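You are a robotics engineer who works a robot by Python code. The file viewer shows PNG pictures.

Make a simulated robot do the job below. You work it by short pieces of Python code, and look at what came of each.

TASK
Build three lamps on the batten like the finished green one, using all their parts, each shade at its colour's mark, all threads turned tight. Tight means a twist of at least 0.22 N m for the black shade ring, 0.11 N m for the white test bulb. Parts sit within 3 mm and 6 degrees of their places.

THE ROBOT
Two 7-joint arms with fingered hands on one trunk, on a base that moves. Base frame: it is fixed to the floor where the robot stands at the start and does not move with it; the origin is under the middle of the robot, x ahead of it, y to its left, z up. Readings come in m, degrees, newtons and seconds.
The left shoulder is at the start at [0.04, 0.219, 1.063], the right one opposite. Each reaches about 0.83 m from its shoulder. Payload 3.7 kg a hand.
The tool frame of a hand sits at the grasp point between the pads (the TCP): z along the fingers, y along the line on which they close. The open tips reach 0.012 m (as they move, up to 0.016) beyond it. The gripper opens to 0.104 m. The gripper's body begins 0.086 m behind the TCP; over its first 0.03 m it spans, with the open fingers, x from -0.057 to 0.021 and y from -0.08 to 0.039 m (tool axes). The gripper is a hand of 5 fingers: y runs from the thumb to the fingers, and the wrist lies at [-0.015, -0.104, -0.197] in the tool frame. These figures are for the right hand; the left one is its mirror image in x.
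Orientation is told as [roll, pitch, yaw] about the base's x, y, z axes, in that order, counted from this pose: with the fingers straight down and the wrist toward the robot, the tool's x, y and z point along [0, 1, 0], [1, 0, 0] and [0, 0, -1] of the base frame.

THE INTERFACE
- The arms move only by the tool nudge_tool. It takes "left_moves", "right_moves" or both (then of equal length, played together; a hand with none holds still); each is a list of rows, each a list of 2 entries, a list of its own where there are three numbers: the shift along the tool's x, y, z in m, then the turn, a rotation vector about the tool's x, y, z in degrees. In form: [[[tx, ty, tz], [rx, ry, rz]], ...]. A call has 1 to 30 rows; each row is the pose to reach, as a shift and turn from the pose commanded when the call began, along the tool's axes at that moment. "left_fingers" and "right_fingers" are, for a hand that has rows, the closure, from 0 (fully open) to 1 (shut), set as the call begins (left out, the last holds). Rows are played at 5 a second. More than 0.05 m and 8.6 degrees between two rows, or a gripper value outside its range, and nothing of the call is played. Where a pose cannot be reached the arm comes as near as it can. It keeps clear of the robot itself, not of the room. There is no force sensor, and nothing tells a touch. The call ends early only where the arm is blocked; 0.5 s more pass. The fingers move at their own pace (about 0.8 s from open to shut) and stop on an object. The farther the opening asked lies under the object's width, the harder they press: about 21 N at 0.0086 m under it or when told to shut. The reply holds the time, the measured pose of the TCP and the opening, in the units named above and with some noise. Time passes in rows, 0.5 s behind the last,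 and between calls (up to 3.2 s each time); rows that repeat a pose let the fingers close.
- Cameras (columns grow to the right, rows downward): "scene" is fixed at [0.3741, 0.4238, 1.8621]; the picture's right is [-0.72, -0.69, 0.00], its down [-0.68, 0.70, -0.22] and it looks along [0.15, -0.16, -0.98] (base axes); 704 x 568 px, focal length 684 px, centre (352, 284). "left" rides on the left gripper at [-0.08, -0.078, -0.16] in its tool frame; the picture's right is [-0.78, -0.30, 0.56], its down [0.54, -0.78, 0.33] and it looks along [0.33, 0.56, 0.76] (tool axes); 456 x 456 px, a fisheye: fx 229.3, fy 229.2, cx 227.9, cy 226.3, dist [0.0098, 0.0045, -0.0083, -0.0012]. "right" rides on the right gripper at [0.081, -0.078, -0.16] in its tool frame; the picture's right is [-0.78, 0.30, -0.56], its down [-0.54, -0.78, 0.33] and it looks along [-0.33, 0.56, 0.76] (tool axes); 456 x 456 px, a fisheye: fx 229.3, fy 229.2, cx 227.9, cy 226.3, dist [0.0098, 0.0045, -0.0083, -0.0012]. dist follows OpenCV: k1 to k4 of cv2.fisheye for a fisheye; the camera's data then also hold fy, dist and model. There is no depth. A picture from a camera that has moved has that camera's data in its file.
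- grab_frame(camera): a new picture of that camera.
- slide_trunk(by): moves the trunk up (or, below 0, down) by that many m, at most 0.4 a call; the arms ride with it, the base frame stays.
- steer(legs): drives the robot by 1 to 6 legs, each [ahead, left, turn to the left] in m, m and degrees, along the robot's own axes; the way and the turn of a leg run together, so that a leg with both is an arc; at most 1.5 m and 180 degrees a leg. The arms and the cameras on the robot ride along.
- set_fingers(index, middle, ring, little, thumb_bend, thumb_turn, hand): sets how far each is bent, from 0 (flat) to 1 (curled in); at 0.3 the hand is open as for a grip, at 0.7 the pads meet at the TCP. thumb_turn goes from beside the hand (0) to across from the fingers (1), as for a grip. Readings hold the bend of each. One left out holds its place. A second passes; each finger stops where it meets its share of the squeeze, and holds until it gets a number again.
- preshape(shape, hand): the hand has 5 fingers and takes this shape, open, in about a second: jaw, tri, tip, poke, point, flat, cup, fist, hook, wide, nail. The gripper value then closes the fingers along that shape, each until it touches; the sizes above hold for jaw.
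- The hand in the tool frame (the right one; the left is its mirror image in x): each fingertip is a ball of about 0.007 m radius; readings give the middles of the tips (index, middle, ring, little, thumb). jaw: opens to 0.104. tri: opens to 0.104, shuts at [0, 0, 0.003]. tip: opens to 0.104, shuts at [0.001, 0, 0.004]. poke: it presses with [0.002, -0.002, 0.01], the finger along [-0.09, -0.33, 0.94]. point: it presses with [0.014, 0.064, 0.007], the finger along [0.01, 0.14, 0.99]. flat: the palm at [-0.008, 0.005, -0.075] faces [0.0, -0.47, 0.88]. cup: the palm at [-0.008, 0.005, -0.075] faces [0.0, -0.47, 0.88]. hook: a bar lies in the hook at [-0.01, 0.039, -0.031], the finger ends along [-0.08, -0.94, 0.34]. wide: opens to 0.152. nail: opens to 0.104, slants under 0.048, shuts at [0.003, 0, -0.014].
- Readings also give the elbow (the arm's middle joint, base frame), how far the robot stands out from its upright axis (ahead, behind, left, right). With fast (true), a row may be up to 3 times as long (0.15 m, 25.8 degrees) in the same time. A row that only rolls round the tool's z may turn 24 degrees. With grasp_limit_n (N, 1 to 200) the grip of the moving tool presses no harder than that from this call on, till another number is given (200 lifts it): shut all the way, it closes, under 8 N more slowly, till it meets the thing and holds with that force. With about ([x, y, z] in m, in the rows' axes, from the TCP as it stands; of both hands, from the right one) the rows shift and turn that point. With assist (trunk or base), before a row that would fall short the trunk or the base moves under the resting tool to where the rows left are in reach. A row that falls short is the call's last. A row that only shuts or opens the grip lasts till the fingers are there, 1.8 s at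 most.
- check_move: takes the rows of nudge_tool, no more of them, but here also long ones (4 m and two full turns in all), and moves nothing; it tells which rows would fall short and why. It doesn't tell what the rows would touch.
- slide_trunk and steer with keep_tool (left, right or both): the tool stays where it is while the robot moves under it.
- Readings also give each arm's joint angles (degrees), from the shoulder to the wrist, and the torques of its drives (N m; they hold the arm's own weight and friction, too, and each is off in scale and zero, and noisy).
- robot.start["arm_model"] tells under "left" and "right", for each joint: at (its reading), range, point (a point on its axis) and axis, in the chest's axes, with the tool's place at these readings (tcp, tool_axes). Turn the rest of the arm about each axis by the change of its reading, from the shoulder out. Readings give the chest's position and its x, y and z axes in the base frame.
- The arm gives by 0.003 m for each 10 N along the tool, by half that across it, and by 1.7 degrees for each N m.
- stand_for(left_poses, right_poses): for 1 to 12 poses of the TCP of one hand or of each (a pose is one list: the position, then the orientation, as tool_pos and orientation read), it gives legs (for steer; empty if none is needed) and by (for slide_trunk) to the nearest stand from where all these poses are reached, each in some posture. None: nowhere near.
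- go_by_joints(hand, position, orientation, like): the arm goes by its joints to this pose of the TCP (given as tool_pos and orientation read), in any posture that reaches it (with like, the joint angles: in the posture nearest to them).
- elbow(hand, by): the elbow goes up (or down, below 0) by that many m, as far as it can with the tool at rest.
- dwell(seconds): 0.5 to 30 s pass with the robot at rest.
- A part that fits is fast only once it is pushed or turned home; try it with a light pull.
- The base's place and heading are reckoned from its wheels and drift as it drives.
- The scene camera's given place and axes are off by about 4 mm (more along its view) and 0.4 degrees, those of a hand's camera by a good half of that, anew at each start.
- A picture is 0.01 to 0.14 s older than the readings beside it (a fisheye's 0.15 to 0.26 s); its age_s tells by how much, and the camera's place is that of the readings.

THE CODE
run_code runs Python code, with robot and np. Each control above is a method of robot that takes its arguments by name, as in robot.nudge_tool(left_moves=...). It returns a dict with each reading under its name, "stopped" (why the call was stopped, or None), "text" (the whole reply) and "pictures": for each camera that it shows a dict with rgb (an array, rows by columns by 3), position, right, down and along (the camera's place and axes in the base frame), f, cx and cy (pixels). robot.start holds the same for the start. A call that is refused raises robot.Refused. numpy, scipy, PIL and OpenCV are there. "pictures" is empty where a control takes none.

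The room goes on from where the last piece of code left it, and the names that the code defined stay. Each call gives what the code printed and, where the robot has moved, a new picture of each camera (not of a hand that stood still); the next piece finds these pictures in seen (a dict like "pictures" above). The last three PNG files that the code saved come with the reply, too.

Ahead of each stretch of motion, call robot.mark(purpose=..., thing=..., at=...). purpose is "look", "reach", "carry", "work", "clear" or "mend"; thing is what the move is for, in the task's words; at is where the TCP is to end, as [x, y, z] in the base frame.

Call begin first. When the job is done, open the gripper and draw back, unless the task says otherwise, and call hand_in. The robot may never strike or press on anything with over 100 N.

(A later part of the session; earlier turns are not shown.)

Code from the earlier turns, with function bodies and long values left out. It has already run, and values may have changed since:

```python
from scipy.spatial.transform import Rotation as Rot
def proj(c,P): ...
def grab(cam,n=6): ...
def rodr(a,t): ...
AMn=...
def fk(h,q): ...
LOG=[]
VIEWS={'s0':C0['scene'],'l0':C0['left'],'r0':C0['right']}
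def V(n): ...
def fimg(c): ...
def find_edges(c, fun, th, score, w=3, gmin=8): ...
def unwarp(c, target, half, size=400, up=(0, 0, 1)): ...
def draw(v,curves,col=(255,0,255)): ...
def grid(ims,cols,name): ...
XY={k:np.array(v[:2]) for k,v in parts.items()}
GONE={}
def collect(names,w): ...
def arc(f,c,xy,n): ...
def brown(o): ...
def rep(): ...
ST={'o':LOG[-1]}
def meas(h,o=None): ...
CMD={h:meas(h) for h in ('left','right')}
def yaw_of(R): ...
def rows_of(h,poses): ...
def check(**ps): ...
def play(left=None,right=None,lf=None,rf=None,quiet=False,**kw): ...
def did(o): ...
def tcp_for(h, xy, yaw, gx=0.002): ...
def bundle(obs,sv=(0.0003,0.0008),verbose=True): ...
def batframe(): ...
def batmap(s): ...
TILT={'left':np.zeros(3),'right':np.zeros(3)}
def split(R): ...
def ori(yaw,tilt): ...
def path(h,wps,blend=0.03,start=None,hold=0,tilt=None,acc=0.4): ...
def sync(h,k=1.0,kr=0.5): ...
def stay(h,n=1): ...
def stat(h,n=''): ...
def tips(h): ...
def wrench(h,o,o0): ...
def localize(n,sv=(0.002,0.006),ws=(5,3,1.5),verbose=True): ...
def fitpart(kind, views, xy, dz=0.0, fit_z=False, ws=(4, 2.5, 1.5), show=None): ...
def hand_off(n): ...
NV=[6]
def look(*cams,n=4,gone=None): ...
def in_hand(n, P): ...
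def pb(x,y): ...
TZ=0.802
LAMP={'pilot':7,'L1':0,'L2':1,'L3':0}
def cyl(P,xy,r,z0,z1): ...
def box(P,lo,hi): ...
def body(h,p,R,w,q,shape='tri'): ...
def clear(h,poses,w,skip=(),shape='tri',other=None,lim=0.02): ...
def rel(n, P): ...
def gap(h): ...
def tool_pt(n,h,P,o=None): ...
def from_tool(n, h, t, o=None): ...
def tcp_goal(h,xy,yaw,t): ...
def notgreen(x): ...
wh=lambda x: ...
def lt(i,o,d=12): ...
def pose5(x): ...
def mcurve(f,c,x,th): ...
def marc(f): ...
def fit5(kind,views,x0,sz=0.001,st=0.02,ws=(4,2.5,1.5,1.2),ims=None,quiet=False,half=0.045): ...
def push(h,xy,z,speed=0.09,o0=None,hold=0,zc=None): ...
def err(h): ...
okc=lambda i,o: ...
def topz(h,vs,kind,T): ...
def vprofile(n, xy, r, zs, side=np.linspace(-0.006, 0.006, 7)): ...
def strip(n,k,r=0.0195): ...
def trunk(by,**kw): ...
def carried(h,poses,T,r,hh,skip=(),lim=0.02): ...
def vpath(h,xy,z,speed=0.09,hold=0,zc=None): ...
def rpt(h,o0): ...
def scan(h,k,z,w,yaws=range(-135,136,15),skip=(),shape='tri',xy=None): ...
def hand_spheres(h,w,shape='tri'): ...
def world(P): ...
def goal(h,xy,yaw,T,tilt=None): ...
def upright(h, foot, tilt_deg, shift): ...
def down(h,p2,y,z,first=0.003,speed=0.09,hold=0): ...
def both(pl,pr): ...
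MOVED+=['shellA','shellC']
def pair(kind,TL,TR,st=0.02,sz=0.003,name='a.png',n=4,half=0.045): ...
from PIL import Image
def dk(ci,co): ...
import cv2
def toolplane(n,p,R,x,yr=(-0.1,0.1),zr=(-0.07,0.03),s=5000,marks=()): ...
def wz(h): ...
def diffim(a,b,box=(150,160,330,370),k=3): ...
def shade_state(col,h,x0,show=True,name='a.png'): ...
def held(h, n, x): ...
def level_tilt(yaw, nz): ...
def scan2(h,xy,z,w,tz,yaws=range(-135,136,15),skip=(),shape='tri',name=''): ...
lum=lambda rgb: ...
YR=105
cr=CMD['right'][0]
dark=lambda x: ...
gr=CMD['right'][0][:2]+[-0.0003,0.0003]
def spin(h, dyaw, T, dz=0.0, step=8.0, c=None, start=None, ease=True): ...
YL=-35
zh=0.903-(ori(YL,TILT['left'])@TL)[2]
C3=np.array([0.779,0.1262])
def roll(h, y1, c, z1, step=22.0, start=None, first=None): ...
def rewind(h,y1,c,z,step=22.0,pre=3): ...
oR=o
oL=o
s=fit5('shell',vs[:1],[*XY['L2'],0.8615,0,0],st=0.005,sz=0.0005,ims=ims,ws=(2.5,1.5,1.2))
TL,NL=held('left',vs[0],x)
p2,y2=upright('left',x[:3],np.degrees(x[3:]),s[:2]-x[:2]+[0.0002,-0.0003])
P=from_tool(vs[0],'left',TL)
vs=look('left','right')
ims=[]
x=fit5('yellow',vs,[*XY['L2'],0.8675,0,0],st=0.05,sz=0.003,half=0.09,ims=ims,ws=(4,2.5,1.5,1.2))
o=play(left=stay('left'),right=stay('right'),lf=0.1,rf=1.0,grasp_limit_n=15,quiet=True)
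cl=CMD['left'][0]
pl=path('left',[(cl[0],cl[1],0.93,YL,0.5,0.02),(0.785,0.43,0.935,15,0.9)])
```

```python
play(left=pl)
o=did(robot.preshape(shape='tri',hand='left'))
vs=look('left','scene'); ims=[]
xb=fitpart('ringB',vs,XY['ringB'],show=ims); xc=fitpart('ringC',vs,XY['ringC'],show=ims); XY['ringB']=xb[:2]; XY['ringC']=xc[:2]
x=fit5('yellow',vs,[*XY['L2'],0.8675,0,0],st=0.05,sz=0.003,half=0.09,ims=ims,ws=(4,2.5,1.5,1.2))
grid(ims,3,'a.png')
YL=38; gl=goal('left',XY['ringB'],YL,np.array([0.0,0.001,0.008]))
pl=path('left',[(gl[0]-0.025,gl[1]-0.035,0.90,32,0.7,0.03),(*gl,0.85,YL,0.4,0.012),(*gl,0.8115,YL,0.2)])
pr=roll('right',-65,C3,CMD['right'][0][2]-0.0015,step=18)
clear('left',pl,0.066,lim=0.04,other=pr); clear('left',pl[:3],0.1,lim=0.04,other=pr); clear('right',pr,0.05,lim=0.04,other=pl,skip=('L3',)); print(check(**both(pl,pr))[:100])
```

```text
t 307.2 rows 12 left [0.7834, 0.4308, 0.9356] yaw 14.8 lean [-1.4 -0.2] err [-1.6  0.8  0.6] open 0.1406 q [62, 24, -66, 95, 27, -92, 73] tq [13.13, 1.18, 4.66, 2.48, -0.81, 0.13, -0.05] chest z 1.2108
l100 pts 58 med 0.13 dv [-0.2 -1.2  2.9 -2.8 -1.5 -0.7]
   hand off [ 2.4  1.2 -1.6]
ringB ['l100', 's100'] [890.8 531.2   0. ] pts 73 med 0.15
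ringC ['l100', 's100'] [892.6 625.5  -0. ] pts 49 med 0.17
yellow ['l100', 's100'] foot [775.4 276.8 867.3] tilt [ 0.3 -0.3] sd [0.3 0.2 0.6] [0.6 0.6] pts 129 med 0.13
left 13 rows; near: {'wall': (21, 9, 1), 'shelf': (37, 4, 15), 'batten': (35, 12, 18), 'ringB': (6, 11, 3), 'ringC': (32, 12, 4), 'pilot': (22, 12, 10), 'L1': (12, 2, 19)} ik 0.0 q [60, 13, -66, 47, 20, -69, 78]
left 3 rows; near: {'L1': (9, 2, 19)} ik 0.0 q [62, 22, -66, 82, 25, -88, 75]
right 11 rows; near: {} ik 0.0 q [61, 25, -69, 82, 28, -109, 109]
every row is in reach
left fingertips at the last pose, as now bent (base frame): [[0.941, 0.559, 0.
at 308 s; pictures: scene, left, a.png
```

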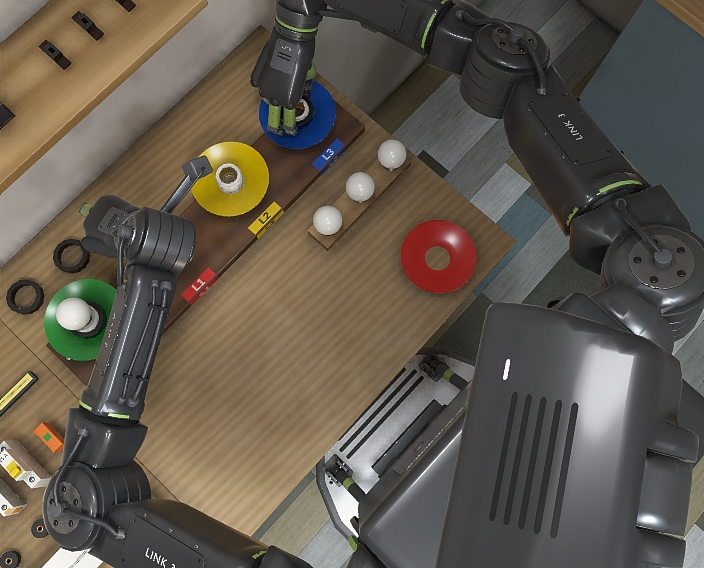

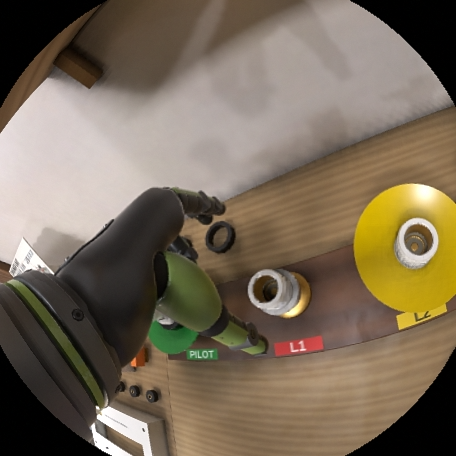

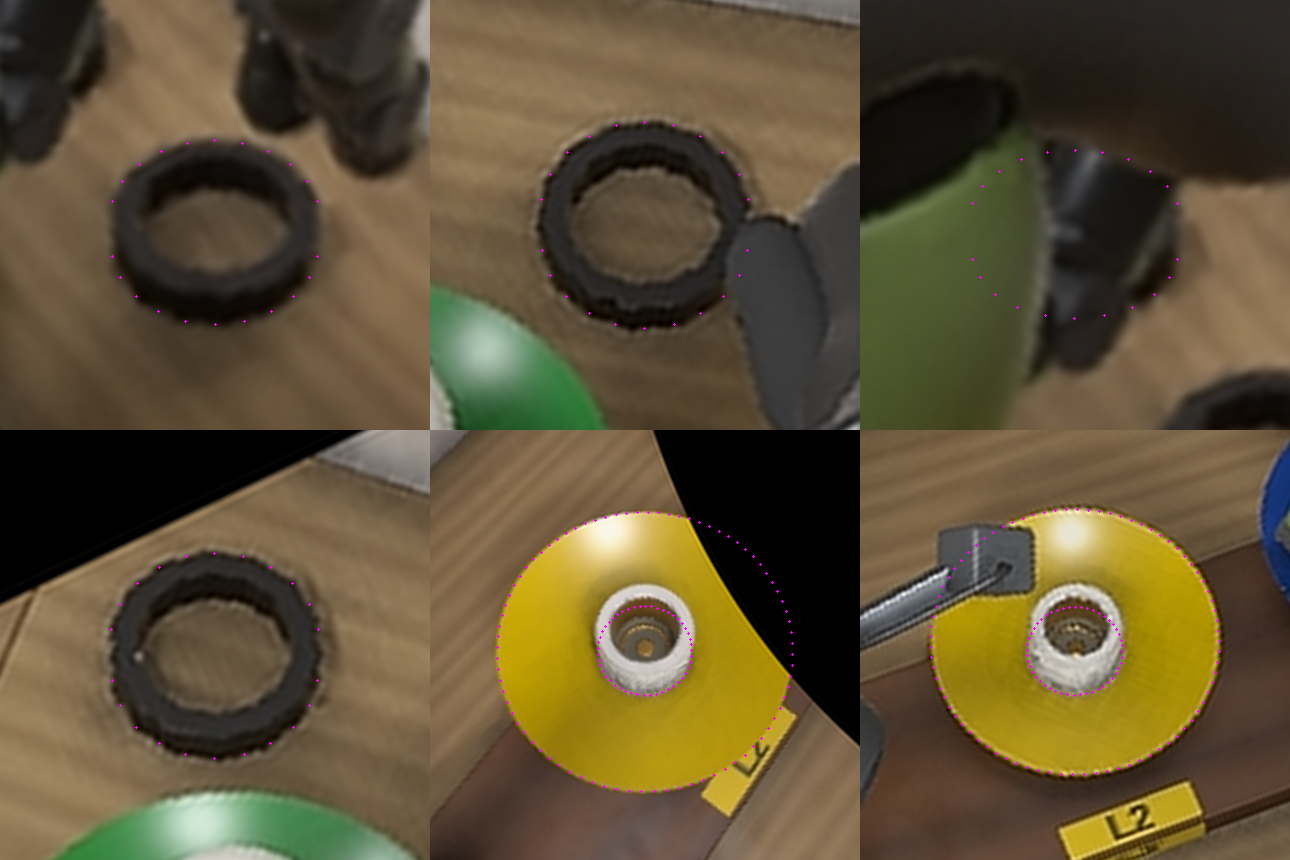

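```python
pl=path('left',[(gl[0]-0.02,gl[1]-0.028,0.912,32,0.7,0.03),(*gl,0.85,YL,0.4,0.012),(*gl,0.811,YL,0.2)])
clear('left',pl,0.066,lim=0.04,other=pr); clear('left',pl[:3],0.1,lim=0.04,other=pr)
robot.mark(purpose='work',thing='black shade ring',at=[*XY['L3'],0.886])
try:
    play(left=pl,right=pr,lf=0.365)
except robot.Refused as e:
    print('refused',e)
print(tips('right'),gap('right'),wz('left'))
```

```text
left 13 rows; near: {'wall': (21, 9, 1), 'shelf': (28, 4, 15), 'batten': (35, 12, 18), 'ringB': (6, 11, 3), 'ringC': (32, 12, 4), 'pilot': (22, 12, 10), 'L1': (21, 2, 19)} ik 0.0 q [60, 13, -66, 47, 20, -69, 78]
left 3 rows; near: {'L1': (16, 2, 19)} ik 0.0 q [63, 22, -65, 81, 26, -88, 74]
t 311.1 rows 13 left [0.8881, 0.53, 0.8128] yaw 37.9 lean [-1.3  0.2] err [-1.8  0.7  1.8] open 0.0659 q [60, 13, -66, 47, 20, -70, 78] tq [13.82, 0.85, 3.4, 2.45, -0.47, 0.09, -0.07] chest z 1.2104
t 311.1 rows 13 right [0.7784, 0.1261, 0.8883] yaw -65.0 lean [0.  0.4] err [-0.6 -0.1  0.5] open 0.0445 q [60, 25, -67, 83, 27, -109, 109] tq [15.23, -1.26, 4.34, 2.62, -0.17, -0.28, -0.11] chest z 1.2104
[[0.0092, 0.0301, 0.004], [-0.0081, 0.0301, 0.0038], [0.0013, -0.0309, 0.0022]] (np.float64(0.061), np.float64(-0.00040000000000000105)) [810.  809.9 868.2 874.8 809.4]
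at 311 s; pictures: scene, right, left
```

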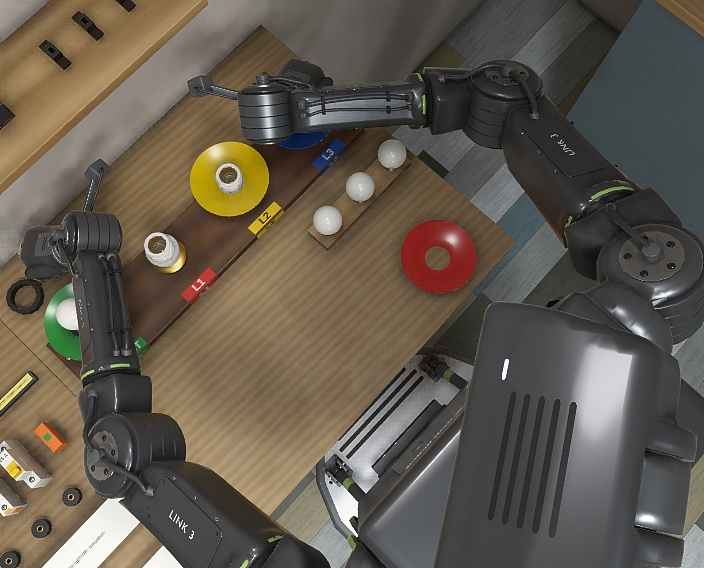

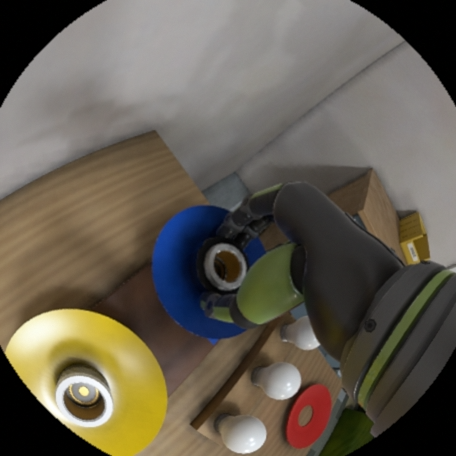

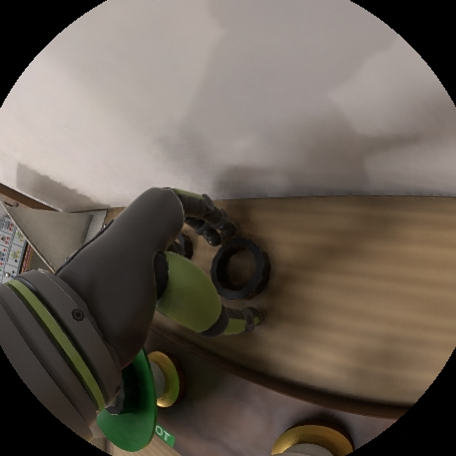

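```python
vs=look('left','right','scene')
def zoomraw(n,box=(185,225,265,315),k=5,g=0.55):
    A=VIEWS[n]['rgb'][box[1]:box[3],box[0]:box[2]].astype(np.float32); A=cv2.resize(A,None,fx=k,fy=k,interpolation=cv2.INTER_CUBIC)
    return (255*np.clip(A/np.percentile(A,99),0,1)**g).astype(np.uint8)
Image.fromarray(np.hstack([zoomraw(n) for n in ('r95','r96','r99',vs[1])])).save('a.png')
ims=[]
xb=fitpart('ringB',vs[:1],XY['ringB'],show=ims); print('ring in tool',tool_pt(vs[0],'left',np.r_[xb[:2],TZ]).round(4))
```

```text
l101 pts 22 med 0.11 dv [-1.6 -0.9 -1.1 -0.9 -3.6  2.6]
   hand off [0.2 0.6 2. ]
r101 pts 90 med 0.11 dv [ 0.1  2.1 -0.3  2.2 -0.4  0.2]
   hand off [-1.7  1.2 -0.4]
ringB ['l101'] [890.6 531.3   0. ] pts 10 med 0.22
ring in tool [-0.0017  0.0019  0.0133]
at 311 s; pictures: a.png
```

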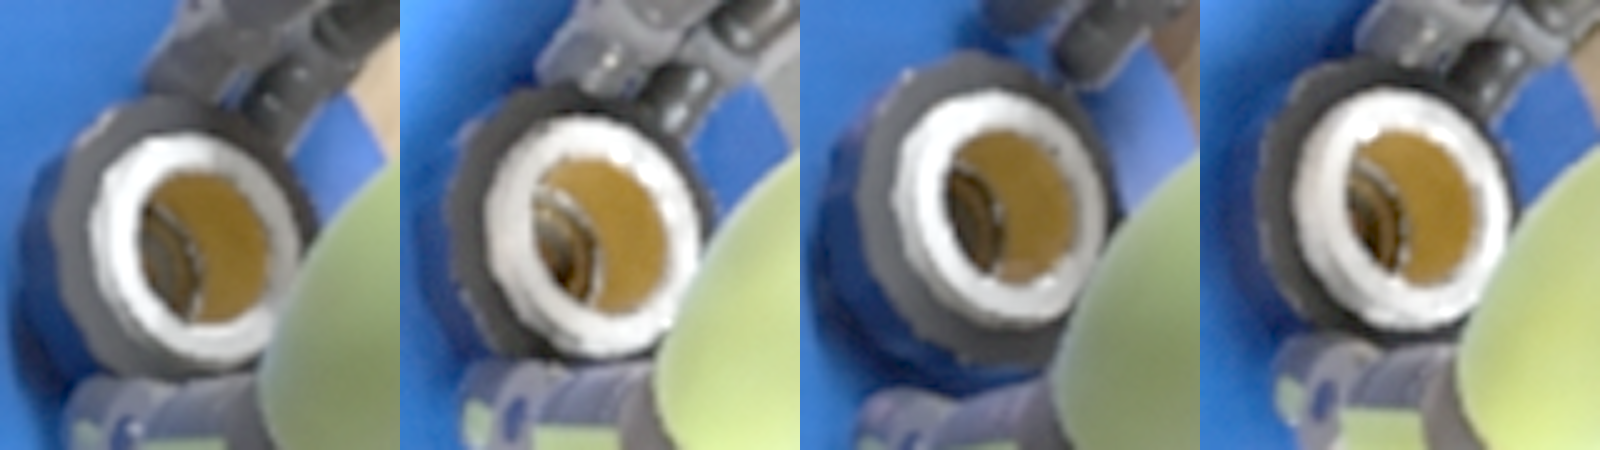

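```python
def stickout(n,xy,zt=0.894,ims=None):
    c=V(n); c['_f']=fimg(VIEWS[n]); x=np.array([xy[0],xy[1],zt-0.033,0,0.])
    fb=('c',0.033,0.0135,'all',lambda r:-r[...,2],lambda i,o:(o[:,2]>i[:,2]*1.6)&(o[:,2]>0.8*o[:,0]))
    for w in (7,4,2.5,1.5):
        th=np.linspace(0,2*np.pi,60,endpoint=False); e,nn,ok,ci,co=find_edges(c,lambda t:mcurve(fb,c,x,t),th,fb[4],w=w,gmin=3); ok&=fb[5](ci,co)
        for it in range(4):
            f=lambda x:((proj(c,mcurve(fb,c,x,th[ok]))-e[ok])*nn[ok]).sum(1); r=f(x); J=np.stack([(f(x+1e-5*np.eye(5)[i])-r)/1e-5 for i in range(2)],1); wt=1/(1+(r/(0.3*w))**2)
            x[:2]-=np.linalg.solve(J.T@(J*wt[:,None]),J.T@(r*wt))
    z=0.029; th=np.linspace(-0.8,0.8,25)
    for w in (6,3,1.5):
        fn=lambda z:('c',z,0.0195,'near'); e,nn,ok,ci,co=find_edges(c,lambda t:mcurve(fn(z),c,x,t),th,lambda r:np.sqrt(r[...,0]+1)*8,w=w,gmin=3); ok&=co[:,0]<0.6*ci[:,0]
        if ok.sum()<4: return np.nan
        f=lambda z:((proj(c,mcurve(fn(z),c,x,th[ok]))-e[ok])*nn[ok]).sum(1); r=f(z); J=(f(z+1e-5)-r)/1e-5; z-=np.median(r/J)
    if ims is not None: ims.append(draw(unwarp(c,x[:3]+[0,0,0.028],0.035,400),[mcurve(fb,c,x,np.linspace(0,6.28,30)),mcurve(fn(z),c,x,th)]))
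    print(n,'sleeve stands out %.2f mm'%((0.033-z)*1000),'pts',ok.sum(),'axis',(x[:2]*1000).round(1)); return 0.033-z
ims=[]
for n in ('r95','r96','r97','r98','r99',vs[1]): stickout(n,(0.7786,0.1287) if n!='r96' else (0.782,0.121),ims=ims)
grid(ims,3,'a.png')
```

```text
r95 sleeve stands out 3.01 mm pts 19 axis [779.2 129.4]
r96 sleeve stands out 4.12 mm pts 25 axis [779.4 121.3]
r97 sleeve stands out 4.10 mm pts 24 axis [779.5 129.4]
r98 sleeve stands out 4.13 mm pts 25 axis [779.5 129.4]
r99 sleeve stands out 4.27 mm pts 25 axis [779.6 129.6]
r101 sleeve stands out 5.33 mm pts 25 axis [778.  128.4]
at 311 s; pictures: a.png
```

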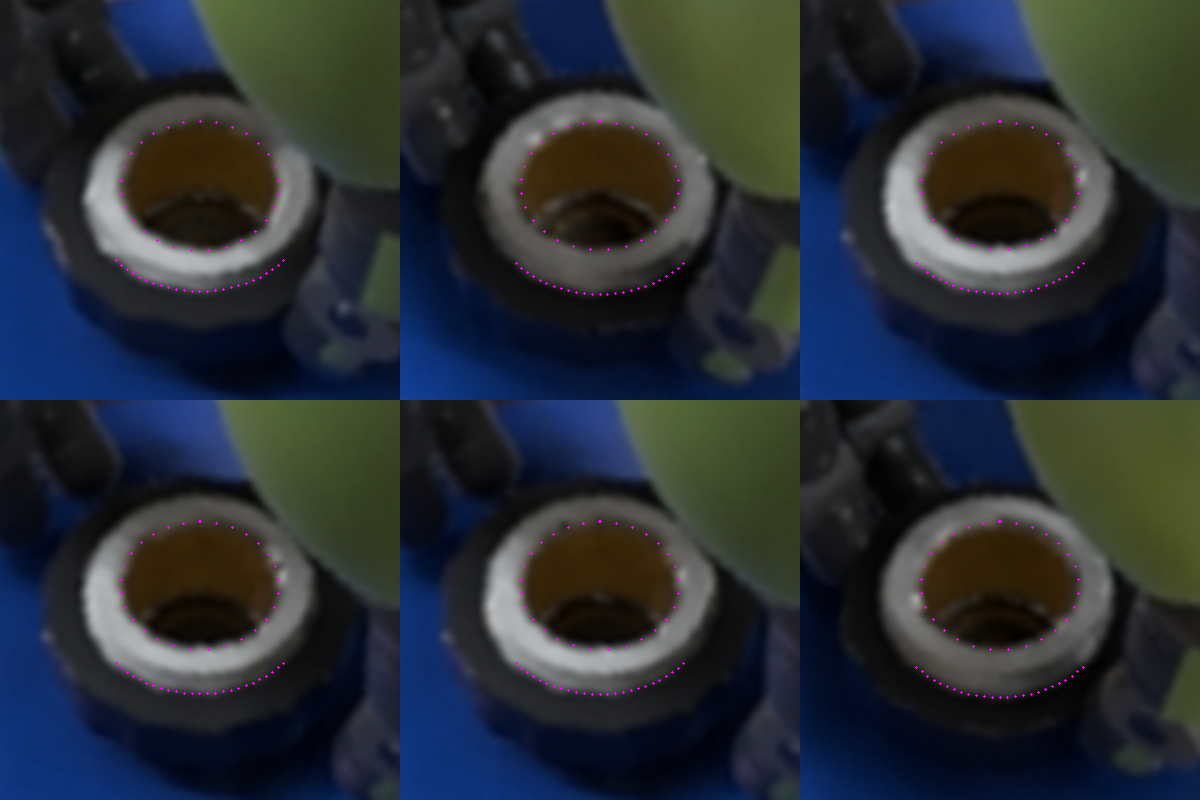

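```python
t=ST['o']['text']; i=t.find('joints allow'); print(t[i-6:i+130])
SO={'L3':5.33}
def ringz(so): return max(0.8825,0.894-(so-1.7)/1000-0.0118+0.0098)
def cycle(h,lamp,c,y0,y1,z0,z1,op=0.385,step=20,other=None,ofing=None,measure=True,zb=None):
    g='left' if h=='right' else 'right'; F={'left':'lf','right':'rf'}
    zb=max(z0,0.885) if zb is None else zb
    p,R=CMD[h]; a=(np.r_[p[:2],zb],R); back=[a,a]+roll(h,y0,c,zb,step=23,start=a,first=zb)
    if zb-z0>0.0005: back+=[(np.r_[c,z0],back[-1][1])]
    play(**{h:back,F[h]:op},quiet=True); ob=ST['o']
    kw={h:stay(h),F[h]:1.0}
    if ofing is not None: kw.update({g:stay(g),F[g]:ofing})
    play(**kw,quiet=True); g0=gap(h); oc=ST['o']
    play(**{h:roll(h,y1,c,z1,step=step)},quiet=True); o=ST['o']
    print('t',o['time'],'grip',np.round(g0,4),'->',np.round(gap(h),4),'err',(err(h)*1000).round(1),'yaw %.1f'%split(meas(h)[1])[0],'tq',o[h+'_joint torques'][4:],'tips',np.array(tips(h))[:,0].round(4))
    if measure:
        k=NV[0]; NV[0]+=1; nm=h[0]+str(k); VIEWS[nm]=grab(h,3); GONE[nm]=tuple(MOVED)
        import io,contextlib
        with contextlib.redirect_stdout(io.StringIO()): localize(nm)
        return nm
robot.mark(purpose='work',thing='black shade ring',at=[*XY['L3'],0.884])
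ims=[]
for i in range(3):
    so=SO['L3']; n=cycle('right','L3',C3,115,-68,ringz(so),ringz(so+1.27),ofing=1.0 if i==0 else None)
    SO['L3']=stickout(n,(0.7786,0.1287),ims=ims)*1000
    if not abs(SO['L3']-so-1.27)<0.6: print('check'); break
grid(ims,3,'a.png'); print(tips('left'),gap('left'),wz('left'))
```

```text
left joints allow a turn about the tool's z of: [80.0, -20.0]
right joints allow a turn about the tool's z of: [70.0, -190.0]
trunk tra
t 320.1 grip [ 0.0614 -0.002 ] -> [ 0.06   -0.0009] err [-0.3 -1.   0.2] yaw -68.1 tq [-0.18, -0.14, 0.02] tips [ 0.0092 -0.0079  0.0007]
r102 sleeve stands out 6.02 mm pts 25 axis [778.3 127.8]
t 328.1 grip [ 0.0612 -0.0007] -> [ 0.0618 -0.0004] err [-0.5  0.3  0.7] yaw -68.2 tq [-0.44, -0.8, 0.01] tips [ 0.0085 -0.0087  0.0009]
Traceback (most recent call last):
  File "code160", line 23, in <module>
    so=SO['L3']; n=cycle('right','L3',C3,115,-68,ringz(so),ringz(so+1.27),ofing=1.0 if i==0 else None)
                   ~~~~~^^^^^^^^^^^^^^^^^^^^^^^^^^^^^^^^^^^^^^^^^^^^^^^^^^^^^^^^^^^^^^^^^^^^^^^^^^^^^^
  File "code160", line 18, in cycle
    with contextlib.redirect_stdout(io.StringIO()): localize(nm)
                                                    ~~~~~~~~^^^^
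  File "code24", line 7, in localize
    c=V(n); P=np.vstack([curve(o[0],c,XY,DIM,o[1]) for o in ob]); e=np.vstack([o[2] for o in ob]); nn=np.vstack([o[3] for o in ob])
              ~~~~~~~~~^^^^^^^^^^^^^^^^^^^^^^^^^^^^^^^^^^^^^^^^^
ValueError: need at least one array to concatenate
at 328 s; pictures: scene, right, left
```

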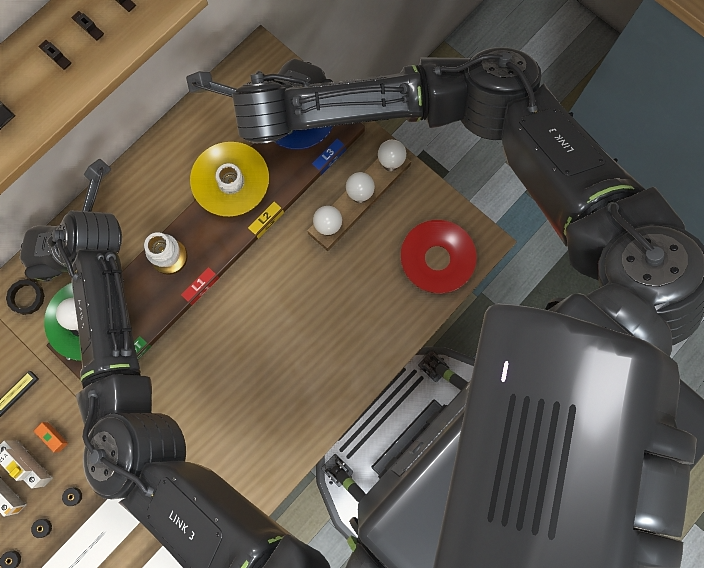

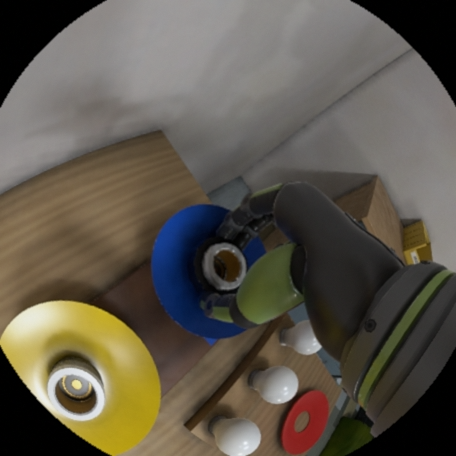

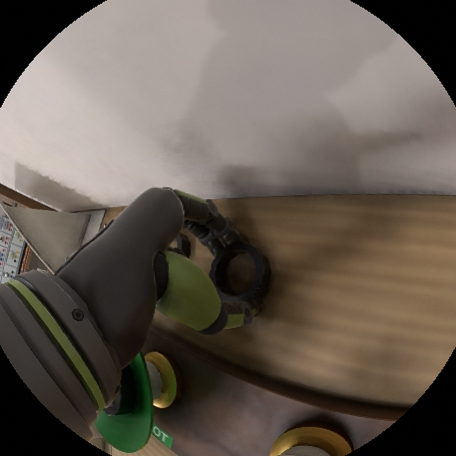

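```python
print(tips('left'),gap('left'),wz('left'))
```

```text
[[-0.0088, 0.0268, 0.0038], [0.0085, 0.0264, 0.004], [-0.0006, -0.0339, 0.0027]] (np.float64(0.0605), np.float64(-0.0036500000000000005)) [808.5 808.4 876.8 881.2 808.4]
at 328 s; pictures: none, as the robot has not moved
```

```python
def snap(h):
    k=NV[0]; NV[0]+=1; nm=h[0]+str(k); VIEWS[nm]=grab(h,3); GONE[nm]=tuple(MOVED); return nm
def cycle(h,c,y0,y1,z0,z1,op=0.385,step=20,ofing=None,zb=None,limit=None):
    g='left' if h=='right' else 'right'; F={'left':'lf','right':'rf'}
    zb=max(z0,0.885) if zb is None else zb
    p,R=CMD[h]; a=(np.r_[p[:2],zb],R); back=[a,a]+roll(h,y0,c,zb,step=23,start=a,first=zb)
    if zb-z0>0.0005: back+=[(np.r_[c,z0],back[-1][1])]
    play(**{h:back,F[h]:op},quiet=True)
    kw={h:stay(h),F[h]:1.0}
    if limit: kw['grasp_limit_n']=limit
    play(**kw,quiet=True); g0=gap(h)
    play(**{h:roll(h,y1,c,z1,step=step)},quiet=True); o=ST['o']
    print('t',o['time'],'grip',np.round(g0,4),'->',np.round(gap(h),4),'err',(err(h)*1000).round(1),'yaw %.1f'%split(meas(h)[1])[0],'tq',o[h+'_joint torques'][4:],'tips',np.array(tips(h))[:,0].round(4),o['stopped'] or '')
    return snap(h)
ims=[]
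SO['L3']=stickout(snap('right'),meas('right')[0][:2],ims=ims)*1000
for i in range(3):
    so=SO['L3']
    if not 5<so<13: break
    n=cycle('right',C3,115,-68,ringz(so),ringz(so+1.27))
    SO['L3']=stickout(n,meas('right')[0][:2],ims=ims)*1000
    if not abs(SO['L3']-so-1.27)<0.8: print('check'); break
grid(ims,4,'a.png')
```

```text
r104 sleeve stands out 7.92 mm pts 25 axis [778.7 127.1]
t 336.0 grip [ 0.0606 -0.0016] -> [ 0.0602 -0.0011] err [-0.7 -0.4  1.4] yaw -68.4 tq [0.13, -0.71, -0.13] tips [ 0.0093 -0.0092  0.0019] 
r105 sleeve stands out 9.28 mm pts 25 axis [779.7 127. ]
t 343.1 grip [ 0.0654 -0.0012] -> [ 0.0597 -0.0012] err [ 0.8  0.2 -0.3] yaw -68.2 tq [-0.23, -0.91, -0.08] tips [ 0.0093 -0.0083  0.0015] 
r106 sleeve stands out 9.60 mm pts 25 axis [779.6 127. ]
check
at 343 s; pictures: scene, right, a.png
```

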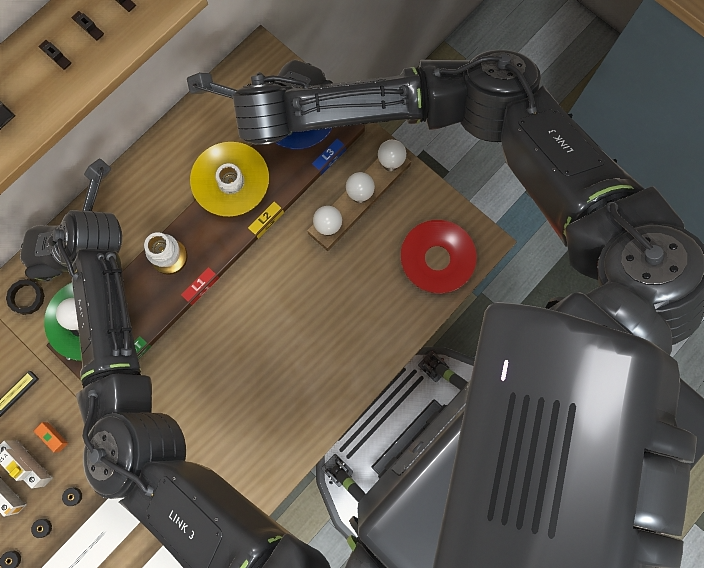

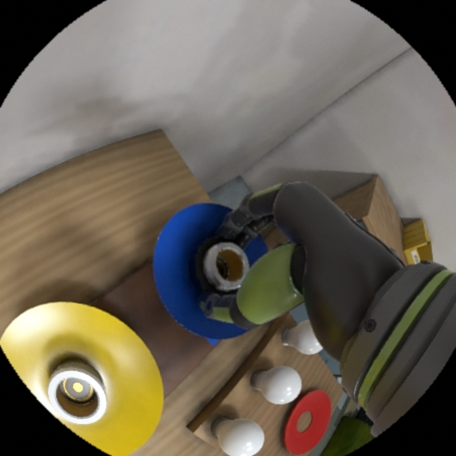

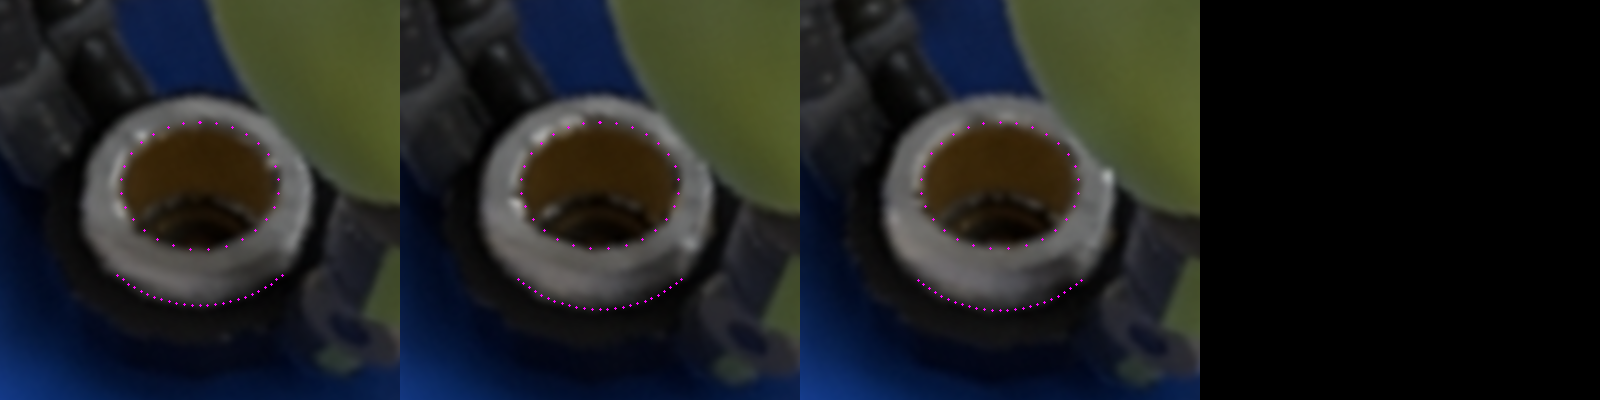

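```python
def cycle(h,c,y0,y1,z0,z1,op=0.385,step=20,zb=None,limit=None,gmax=0.0625):
    F={'left':'lf','right':'rf'}
    zb=max(z0,0.885) if zb is None else zb
    p,R=CMD[h]; a=(np.r_[p[:2],zb],R); back=[a,a]+roll(h,y0,c,zb,step=23,start=a,first=zb)
    if zb-z0>0.0005: back+=[(np.r_[c,z0],back[-1][1])]
    play(**{h:back,F[h]:op},quiet=True); ob=ST['o']
    kw={h:stay(h),F[h]:1.0}
    if limit: kw['grasp_limit_n']=limit
    play(**kw,quiet=True); g0=gap(h); e0=err(h)
    rows=roll(h,y1,c,z1,step=step)
    if g0[0]>gmax: rows=stay(h,2)+rows
    play(**{h:rows},quiet=True); o=ST['o']
    print('t',o['time'],'grip',np.round(g0,4),'ez %.1f'%(e0[2]*1000),'->',np.round(gap(h),4),'err',(err(h)*1000).round(1),'yaw %.1f'%split(meas(h)[1])[0],'tq',o[h+'_joint torques'][4:],'tips',np.array(tips(h))[:,0].round(4),o['stopped'] or '')
    return snap(h)
ims=[]; so=10.2
for i in range(2):
    n=cycle('right',C3,115,-68,ringz(so),ringz(so+1.27)); so+=1.27
    SO['L3']=stickout(n,meas('right')[0][:2],ims=ims)*1000
grid(ims,2,'a.png')
```

```text
t 350.0 grip [ 0.0653 -0.0016] ez -0.0 -> [ 0.0601 -0.0008] err [ 0.1 -0.3  0.2] yaw -68.3 tq [-0.32, -0.9, -0.07] tips [ 0.0088 -0.0094  0.0011] 
r107 sleeve stands out 11.47 mm pts 25 axis [779.4 127. ]
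t 357.2 grip [ 0.0634 -0.0015] ez -0.7 -> [ 0.0606 -0.0005] err [ 0.1 -0.3  0.2] yaw -68.4 tq [-0.71, -0.89, -0.02] tips [ 0.0095 -0.0091  0.001 ] 
r108 sleeve stands out 12.62 mm pts 24 axis [779.5 126.4]
at 357 s; pictures: scene, a.png
```

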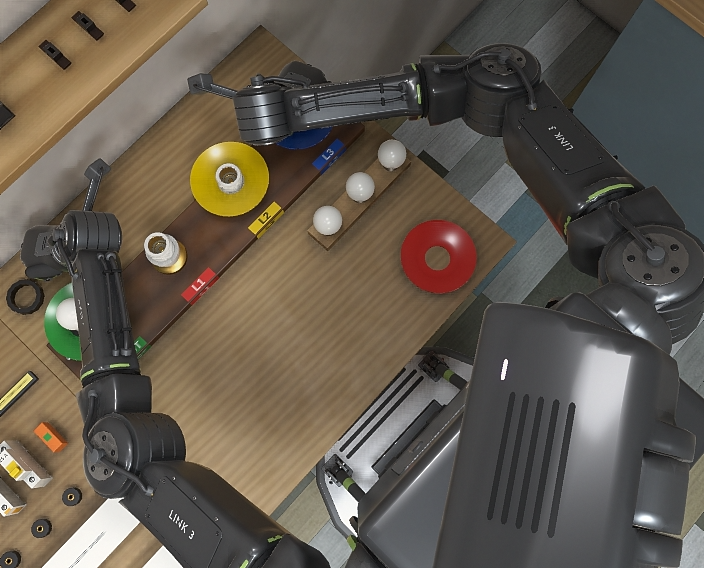

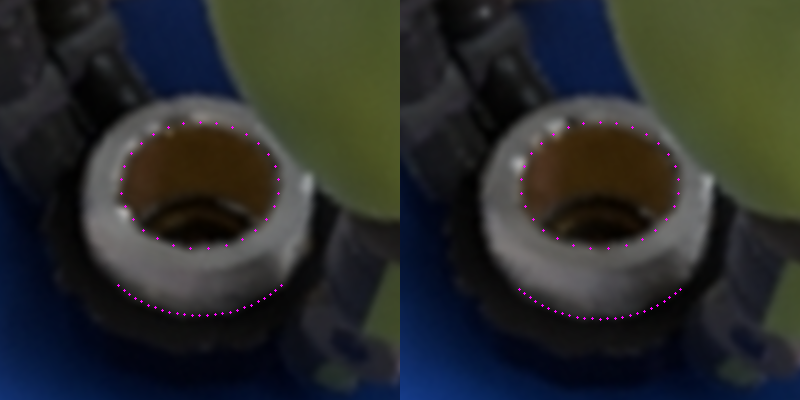

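```python
def regress(h,q):
    # gravity regressor: for link j, first moments in a link-fixed frame
    p,R,pts,axs=fk(h,q); Y=np.zeros((7,7*4+7)); g=np.array([0,0,9.81])
    Rs=[];Rc=np.eye(3); A=AMn[h]
    for j in range(7):
        Rc=Rc@Rot.from_rotvec(np.radians(q[j]-A['at'][j])*A['ax'][j]).as_matrix(); Rs.append(Rc)
    for j in range(7):
        for i in range(j+1):
            Y[i,4*j]=axs[i]@np.cross(pts[j]-pts[i],g)
            for k in range(3): Y[i,4*j+1+k]=axs[i]@np.cross(Rs[j][:,k],g)
    Y[:,28:]=np.eye(7); return Y
print(AMn['right'].keys(),len(LOG))
```

```text
dict_keys(['at', 'rng', 'pt', 'ax', 'tcp', 'R']) 211
at 357 s; pictures: none, as the robot has not moved
```

```python
def regress(h,q):
    p,R,pts,axs=fk(h,q); Y=np.zeros((7,22)); g=np.array([0,0,9.81]); A=AMn[h]; Rc=np.eye(3)
    for j in range(7):
        Rc=Rc@rodr(A['ax'][j],np.radians(q[j]-A['at'][j]))
        for i in range(j+1):
            for k in range(3): Y[i,3*j+k]=axs[i]@np.cross(Rc[:,k],g)
    Y[:,21]=1; return Y
GM={}
def fitgrav(h):
    os_=[];last=None
    for o in LOG:
        if h+'_joint angles' not in o: continue
        q=np.array(o[h+'_joint angles'])
        os_.append((o,1.0 if last is None or np.abs(q-last).max()>2 else 0.25)); last=q
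    Y=np.array([regress(h,np.array(o[h+'_joint angles'])) for o,w in os_]); T=np.array([o[h+'_joint torques'] for o,w in os_]); w0=np.array([w for o,w in os_])
    s0=np.array([1.0,1.0,0.5,0.5,0.12,0.12,0.06]); w=w0.copy(); 
    for it in range(20):
        th=[np.linalg.solve((Y[:,i]*w[:,None]).T@Y[:,i]/s0[i]**2+np.diag([1/1.0**2 if i<4 else 1/0.1**2]*21+[1/(0.5*s0[i])**2]),(Y[:,i]*w[:,None]).T@T[:,i]/s0[i]**2) for i in range(7)]
        r=T-np.stack([Y[:,i]@th[i] for i in range(7)],1); w=w0/(1+((r/s0)**2).sum(1)/7)**2
    sd=np.sqrt((r**2*w[:,None]).sum(0)/w.sum()); GM[h]=(np.array(th),sd); print(h,len(T),'sd',sd.round(3))
def twist(h,o=None,pr=True):
    o=o or ST['o']; q=np.array(o[h+'_joint angles']); th,sd=GM[h]; d=(regress(h,q)*th).sum(1)-np.array(o[h+'_joint torques'])
    p,R,pts,axs=fk(h,q); J=np.vstack([np.cross(axs,p-pts).T,axs.T]).T/sd[:,None]
    H=J.T@J+np.diag(1/np.array([20,20,20,0.2,0.2,2.0])**2); w=np.linalg.solve(H,J.T@(d/sd)); s=np.sqrt(np.diag(np.linalg.inv(H)))
    if pr: print('   t',o['time'],'yaw %.0f'%o[h+'_orientation'][2],'F',w[:3].round(1),'M',w[3:].round(2),'sdMz %.2f'%s[5],'d7 %.2f'%d[6])
    return w[5]
fitgrav('right'); fitgrav('left')
for o in LOG[-24:]: twist('right',o)
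p,R,pts,axs=fk('right',ST['o']['right_joint angles']); print('axis 7 in tool',R.T@axs[6], 'offset',R.T@np.cross(axs[6],p-pts[6]))
```

```text
right 211 sd [0.423 0.402 0.291 0.274 0.078 0.074 0.044]
left 211 sd [0.28  0.458 0.131 0.183 0.065 0.067 0.028]
   t 301.5 yaw 110 F [ 0.7 -0.2  0.4] M [-0.06  0.05  0.01] sdMz 0.10 d7 0.02
   t 302.8 yaw 110 F [-0.1 -0.3  0. ] M [-0.02 -0.03  0.04] sdMz 0.10 d7 -0.03
   t 304.3 yaw 110 F [-0.5 -0.1 -0.3] M [-0.1   0.02  0.07] sdMz 0.10 d7 -0.00
   t 307.2 yaw 110 F [-1.1 -1.  -0.7] M [-0.03 -0.03  0.06] sdMz 0.10 d7 -0.02
   t 308.1 yaw 110 F [-1.1 -1.3 -0.2] M [-0.02 -0.04 -0.03] sdMz 0.10 d7 0.05
   t 311.1 yaw -65 F [ 1.7 -1.8 -0.2] M [ 0.04 -0.07 -0.01] sdMz 0.11 d7 0.12
   t 314.9 yaw 115 F [-0.7 -0.5  0.1] M [ 0.1  -0.12 -0.05] sdMz 0.10 d7 -0.02
   t 317.3 yaw 115 F [ 0.5  3.  -1.8] M [-0.08  0.03  0.02] sdMz 0.10 d7 -0.02
   t 320.1 yaw -68 F [ 1.  -1.9 -0.9] M [-0.14 -0.08  0.06] sdMz 0.11 d7 -0.01
   t 324.0 yaw 115 F [ 0.9 -0.4  0.4] M [0.1  0.13 0.15] sdMz 0.10 d7 -0.11
   t 325.5 yaw 115 F [-0.6  0.3 -1.3] M [0.05 0.04 0.02] sdMz 0.10 d7 0.01
   t 328.1 yaw -68 F [ 2.6  0.5 -1.5] M [-0.04  0.03  0.07] sdMz 0.11 d7 -0.00
   t 331.8 yaw 115 F [ 0.1  0.2 -0.2] M [ 0.05 -0.05  0.08] sdMz 0.10 d7 -0.11
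   t 333.3 yaw 115 F [-0.5  0.  -0.3] M [0.07 0.   0.04] sdMz 0.10 d7 -0.03
   t 336.0 yaw -68 F [ 3.7 -0.8 -1.7] M [-0.23 -0.14  0.01] sdMz 0.11 d7 0.14
   t 339.7 yaw 115 F [-0.   0.5  0.4] M [ 0.02 -0.06  0.01] sdMz 0.10 d7 -0.04
   t 340.4 yaw 115 F [ 0.2  0.  -0.6] M [-0.05  0.08  0.08] sdMz 0.10 d7 -0.02
   t 343.1 yaw -68 F [ 3.6  0.  -1.4] M [-0.01 -0.01  0.04] sdMz 0.11 d7 0.09
   t 346.0 yaw 115 F [-1.   0.4  2.6] M [-0.03 -0.08 -0.1 ] sdMz 0.10 d7 0.11
   t 346.7 yaw 115 F [ 0.9 -0.8 -0. ] M [0.07 0.11 0.05] sdMz 0.10 d7 -0.03
   t 350.0 yaw -68 F [ 3.6  0.  -2.2] M [-0.03  0.04  0.01] sdMz 0.11 d7 0.08
   t 353.2 yaw 115 F [0.8 1.1 3.7] M [-0.12  0.06 -0.03] sdMz 0.10 d7 0.09
   t 354.1 yaw 115 F [0.3 1.2 0.6] M [-0.07  0.09  0.12] sdMz 0.10 d7 -0.04
   t 357.2 yaw -68 F [ 1.8  1.  -3.9] M [-0.08 -0.1   0.06] sdMz 0.11 d7 0.03
axis 7 in tool [-0.      0.6018  0.7987] offset [ 0.0354  0.0121 -0.0091]
at 357 s; pictures: none, as the robot has not moved
```

```python
def regrip(h,c,y0,z0,op=0.385,zb=None,limit=None):
    F={'left':'lf','right':'rf'}; zb=max(z0,0.885) if zb is None else zb
    p,R=CMD[h]; a=(np.r_[p[:2],zb],R); back=[a,a]+roll(h,y0,c,zb,step=23,start=a,first=zb)
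    if zb-z0>0.0005: back+=[(np.r_[c,z0],back[-1][1])]
    play(**{h:back,F[h]:op},quiet=True)
    kw={h:stay(h),F[h]:1.0}
    if limit: kw['grasp_limit_n']=limit
    play(**kw,quiet=True); print('grip',np.round(gap(h),4),'err',(err(h)*1000).round(1)); return gap(h)[0]
def turn(h,c,y1,z1,step=20,wait=0):
    play(**{h:stay(h,wait)+roll(h,y1,c,z1,step=step)},quiet=True); o=ST['o']
    print('t',o['time'],'gap',np.round(gap(h),4),'err',(err(h)*1000).round(1),'yaw %.1f'%split(meas(h)[1])[0],'tq',o[h+'_joint torques'][4:],'tips x',np.array(tips(h))[:,0].round(4),o['stopped'] or '')
    return twist(h)
ims=[]
g=regrip('right',C3,115,0.8825)
for y,st in ((25,18),(-22,12),(-68,12)):
    m=turn('right',C3,y,0.8822,step=st,wait=2 if (y==25 and g>0.0625) else 0)
    stickout(snap('right'),meas('right')[0][:2],ims=ims)
    if m>0.3: break
grid(ims,3,'a.png')
```

```text
grip [ 0.0646 -0.0014] err [-0.2 -0.5  1.4]
t 363.2 gap [ 0.0549 -0.0002] err [-4.4  9.8  0.3] yaw 26.4 tq [-2.67, -0.97, -0.25] tips x [ 0.0088 -0.0084  0.0057] 
   t 363.2 yaw 26 F [-3.6 12.9 -2.6] M [0.38 0.09 0.54] sdMz 0.11 d7 0.26
r109 sleeve stands out 12.69 mm pts 21 axis [778. 128.]
at 363 s; pictures: scene, right, a.png
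```

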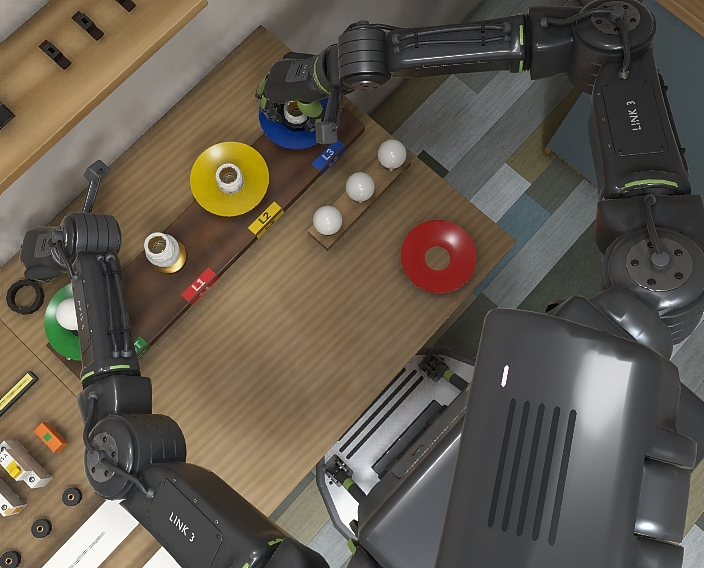

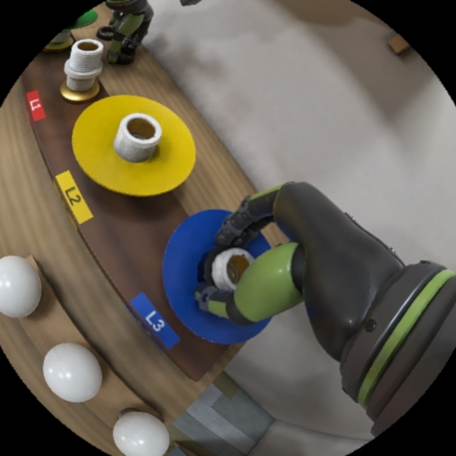

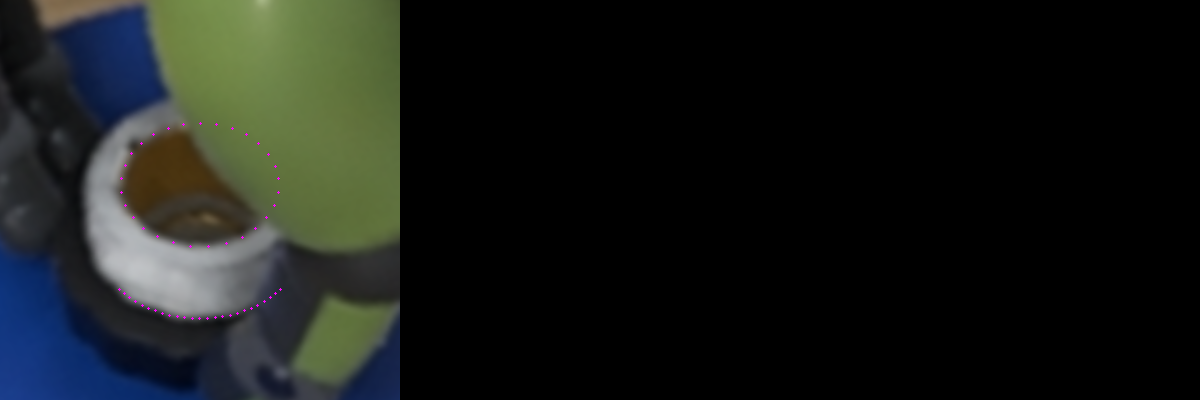

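```python
LAMP['L3']=6; MOVED.append('ringB')
robot.mark(purpose='clear',thing='black shade ring',at=[0.775,0.13,0.93])
p,R=CMD['right']; pm=meas('right')[0]
play(right=[(p+0.75*(pm-p)*[1,1,0]+[0,0,0.001],R)],quiet=True); twist('right')
play(right=stay('right'),rf=0.3,quiet=True); print(tips('right')); twist('right'); stat('right')
vs=look('left','right'); ims=[]
stickout(vs[1],(0.7786,0.1287),ims=ims)
P=from_tool(vs[0],'left',np.array([0,-0.0037,0.0105]))
xb=fitpart('ringB',vs[:1],P[:2],show=ims); TL=tool_pt(vs[0],'left',np.r_[xb[:2],TZ]); print(TL.round(4)); stat('left')
grid(ims,2,'a.png')
YR=75; TILT['right']=np.array([-3.0,0,0]); cr=CMD['right'][0]
gr=goal('right',XY['red'],YR,np.array([-0.008,0.002,-0.008]))
pr=path('right',[(cr[0],cr[1],0.93,30,0.6,0.02),(0.56,0.125,0.925,65,1.0,0.05),(*gr,0.85,YR,0.7)])
TL=np.array([0,-0.0037,0.0103]); YL=45; TILT['left']=np.array([-1.0,0,0]); cl=CMD['left'][0]
gl=goal('left',XY['L2'],YL,TL); zh=0.903-(ori(YL,TILT['left'])@TL)[2]
pl=path('left',[(cl[0],cl[1],0.84,38,0.15,0.01),(cl[0]-0.012,cl[1]-0.04,0.88,35,0.5,0.02),(0.835,0.39,0.92,25,0.8,0.04),(gl[0]+0.008,gl[1]+0.015,0.93,40,0.8,0.02),(*gl,zh,YL,0.4)],acc=0.25)
clear('left',pl,0.05,lim=0.04,other=pr); carried('left',pl,TL,0.027,0.012,lim=0.04); clear('right',pr,0.073,lim=0.04,other=pl); print(check(**both(pl,pr))[:100])
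```

```text
t 363.9 yaw 26 F [-0.   6.4 -3.9] M [0.31 0.11 0.38] sdMz 0.11 d7 0.09
[[0.0082, 0.0434, 0.004], [-0.0091, 0.0445, 0.0044], [-0.0017, -0.0446, 0.0026]]
   t 365.4 yaw 25 F [0.8 0.8 4.5] M [ 0.06 -0.31 -0.12] sdMz 0.11 d7 0.14
t 365.4 rows  right [0.7763, 0.1317, 0.8879] yaw 24.7 lean [-0.6  0.2] err [ 0.6 -1.8  4.7] open 0.0736 q [69, 50, -84, 94, 59, -46, 28] tq [11.52, 1.79, 4.45, 0.34, 0.04, -0.16, -0.13] chest z 1.2113
l110 pts 19 med 0.14 dv [ 0.2 -0.5  0.7  0.4 -1.9 -2.2]
   hand off [ 0.7  0.3 -0.5]
r110 pts 84 med 0.1 dv [-1.3  0.3 -0.   0.9  0.4 -0. ]
   hand off [-0.9  0.5 -0.8]
r110 sleeve stands out 12.66 mm pts 25 axis [778.6 128.6]
ringB ['l110'] [888.5 528.9  -0. ] pts 6 med 0.22
[ 0.0003 -0.0023  0.0103]
t 365.4 rows  left [0.8896, 0.5294, 0.8126] yaw 37.8 lean [-1.2  0. ] err [-0.3  0.1  1.6] open 0.0415 q [60, 12, -66, 46, 20, -70, 78] tq [13.27, 1.55, 2.99, 2.32, -0.55, -0.25, -0.07] chest z 1.2113
Traceback (most recent call last):
  File "code167", line 10, in <module>
    grid(ims,2,'a.png')
    ~~~~^^^^^^^^^^^^^^^
  File "code13", line 59, in grid
    Image.fromarray(np.vstack([np.hstack(ims[i:i+cols]) for i in range(0,len(ims),cols)])).save(name)
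                               ~~~~~~~~~^^^^^^^^^^^^^^^
ValueError: all the input array dimensions except for the concatenation axis must match exactly, but along dimension 0, the array at index 0 has size 400 and the array at index 1 has size 430
at 365 s; pictures: scene, right
```

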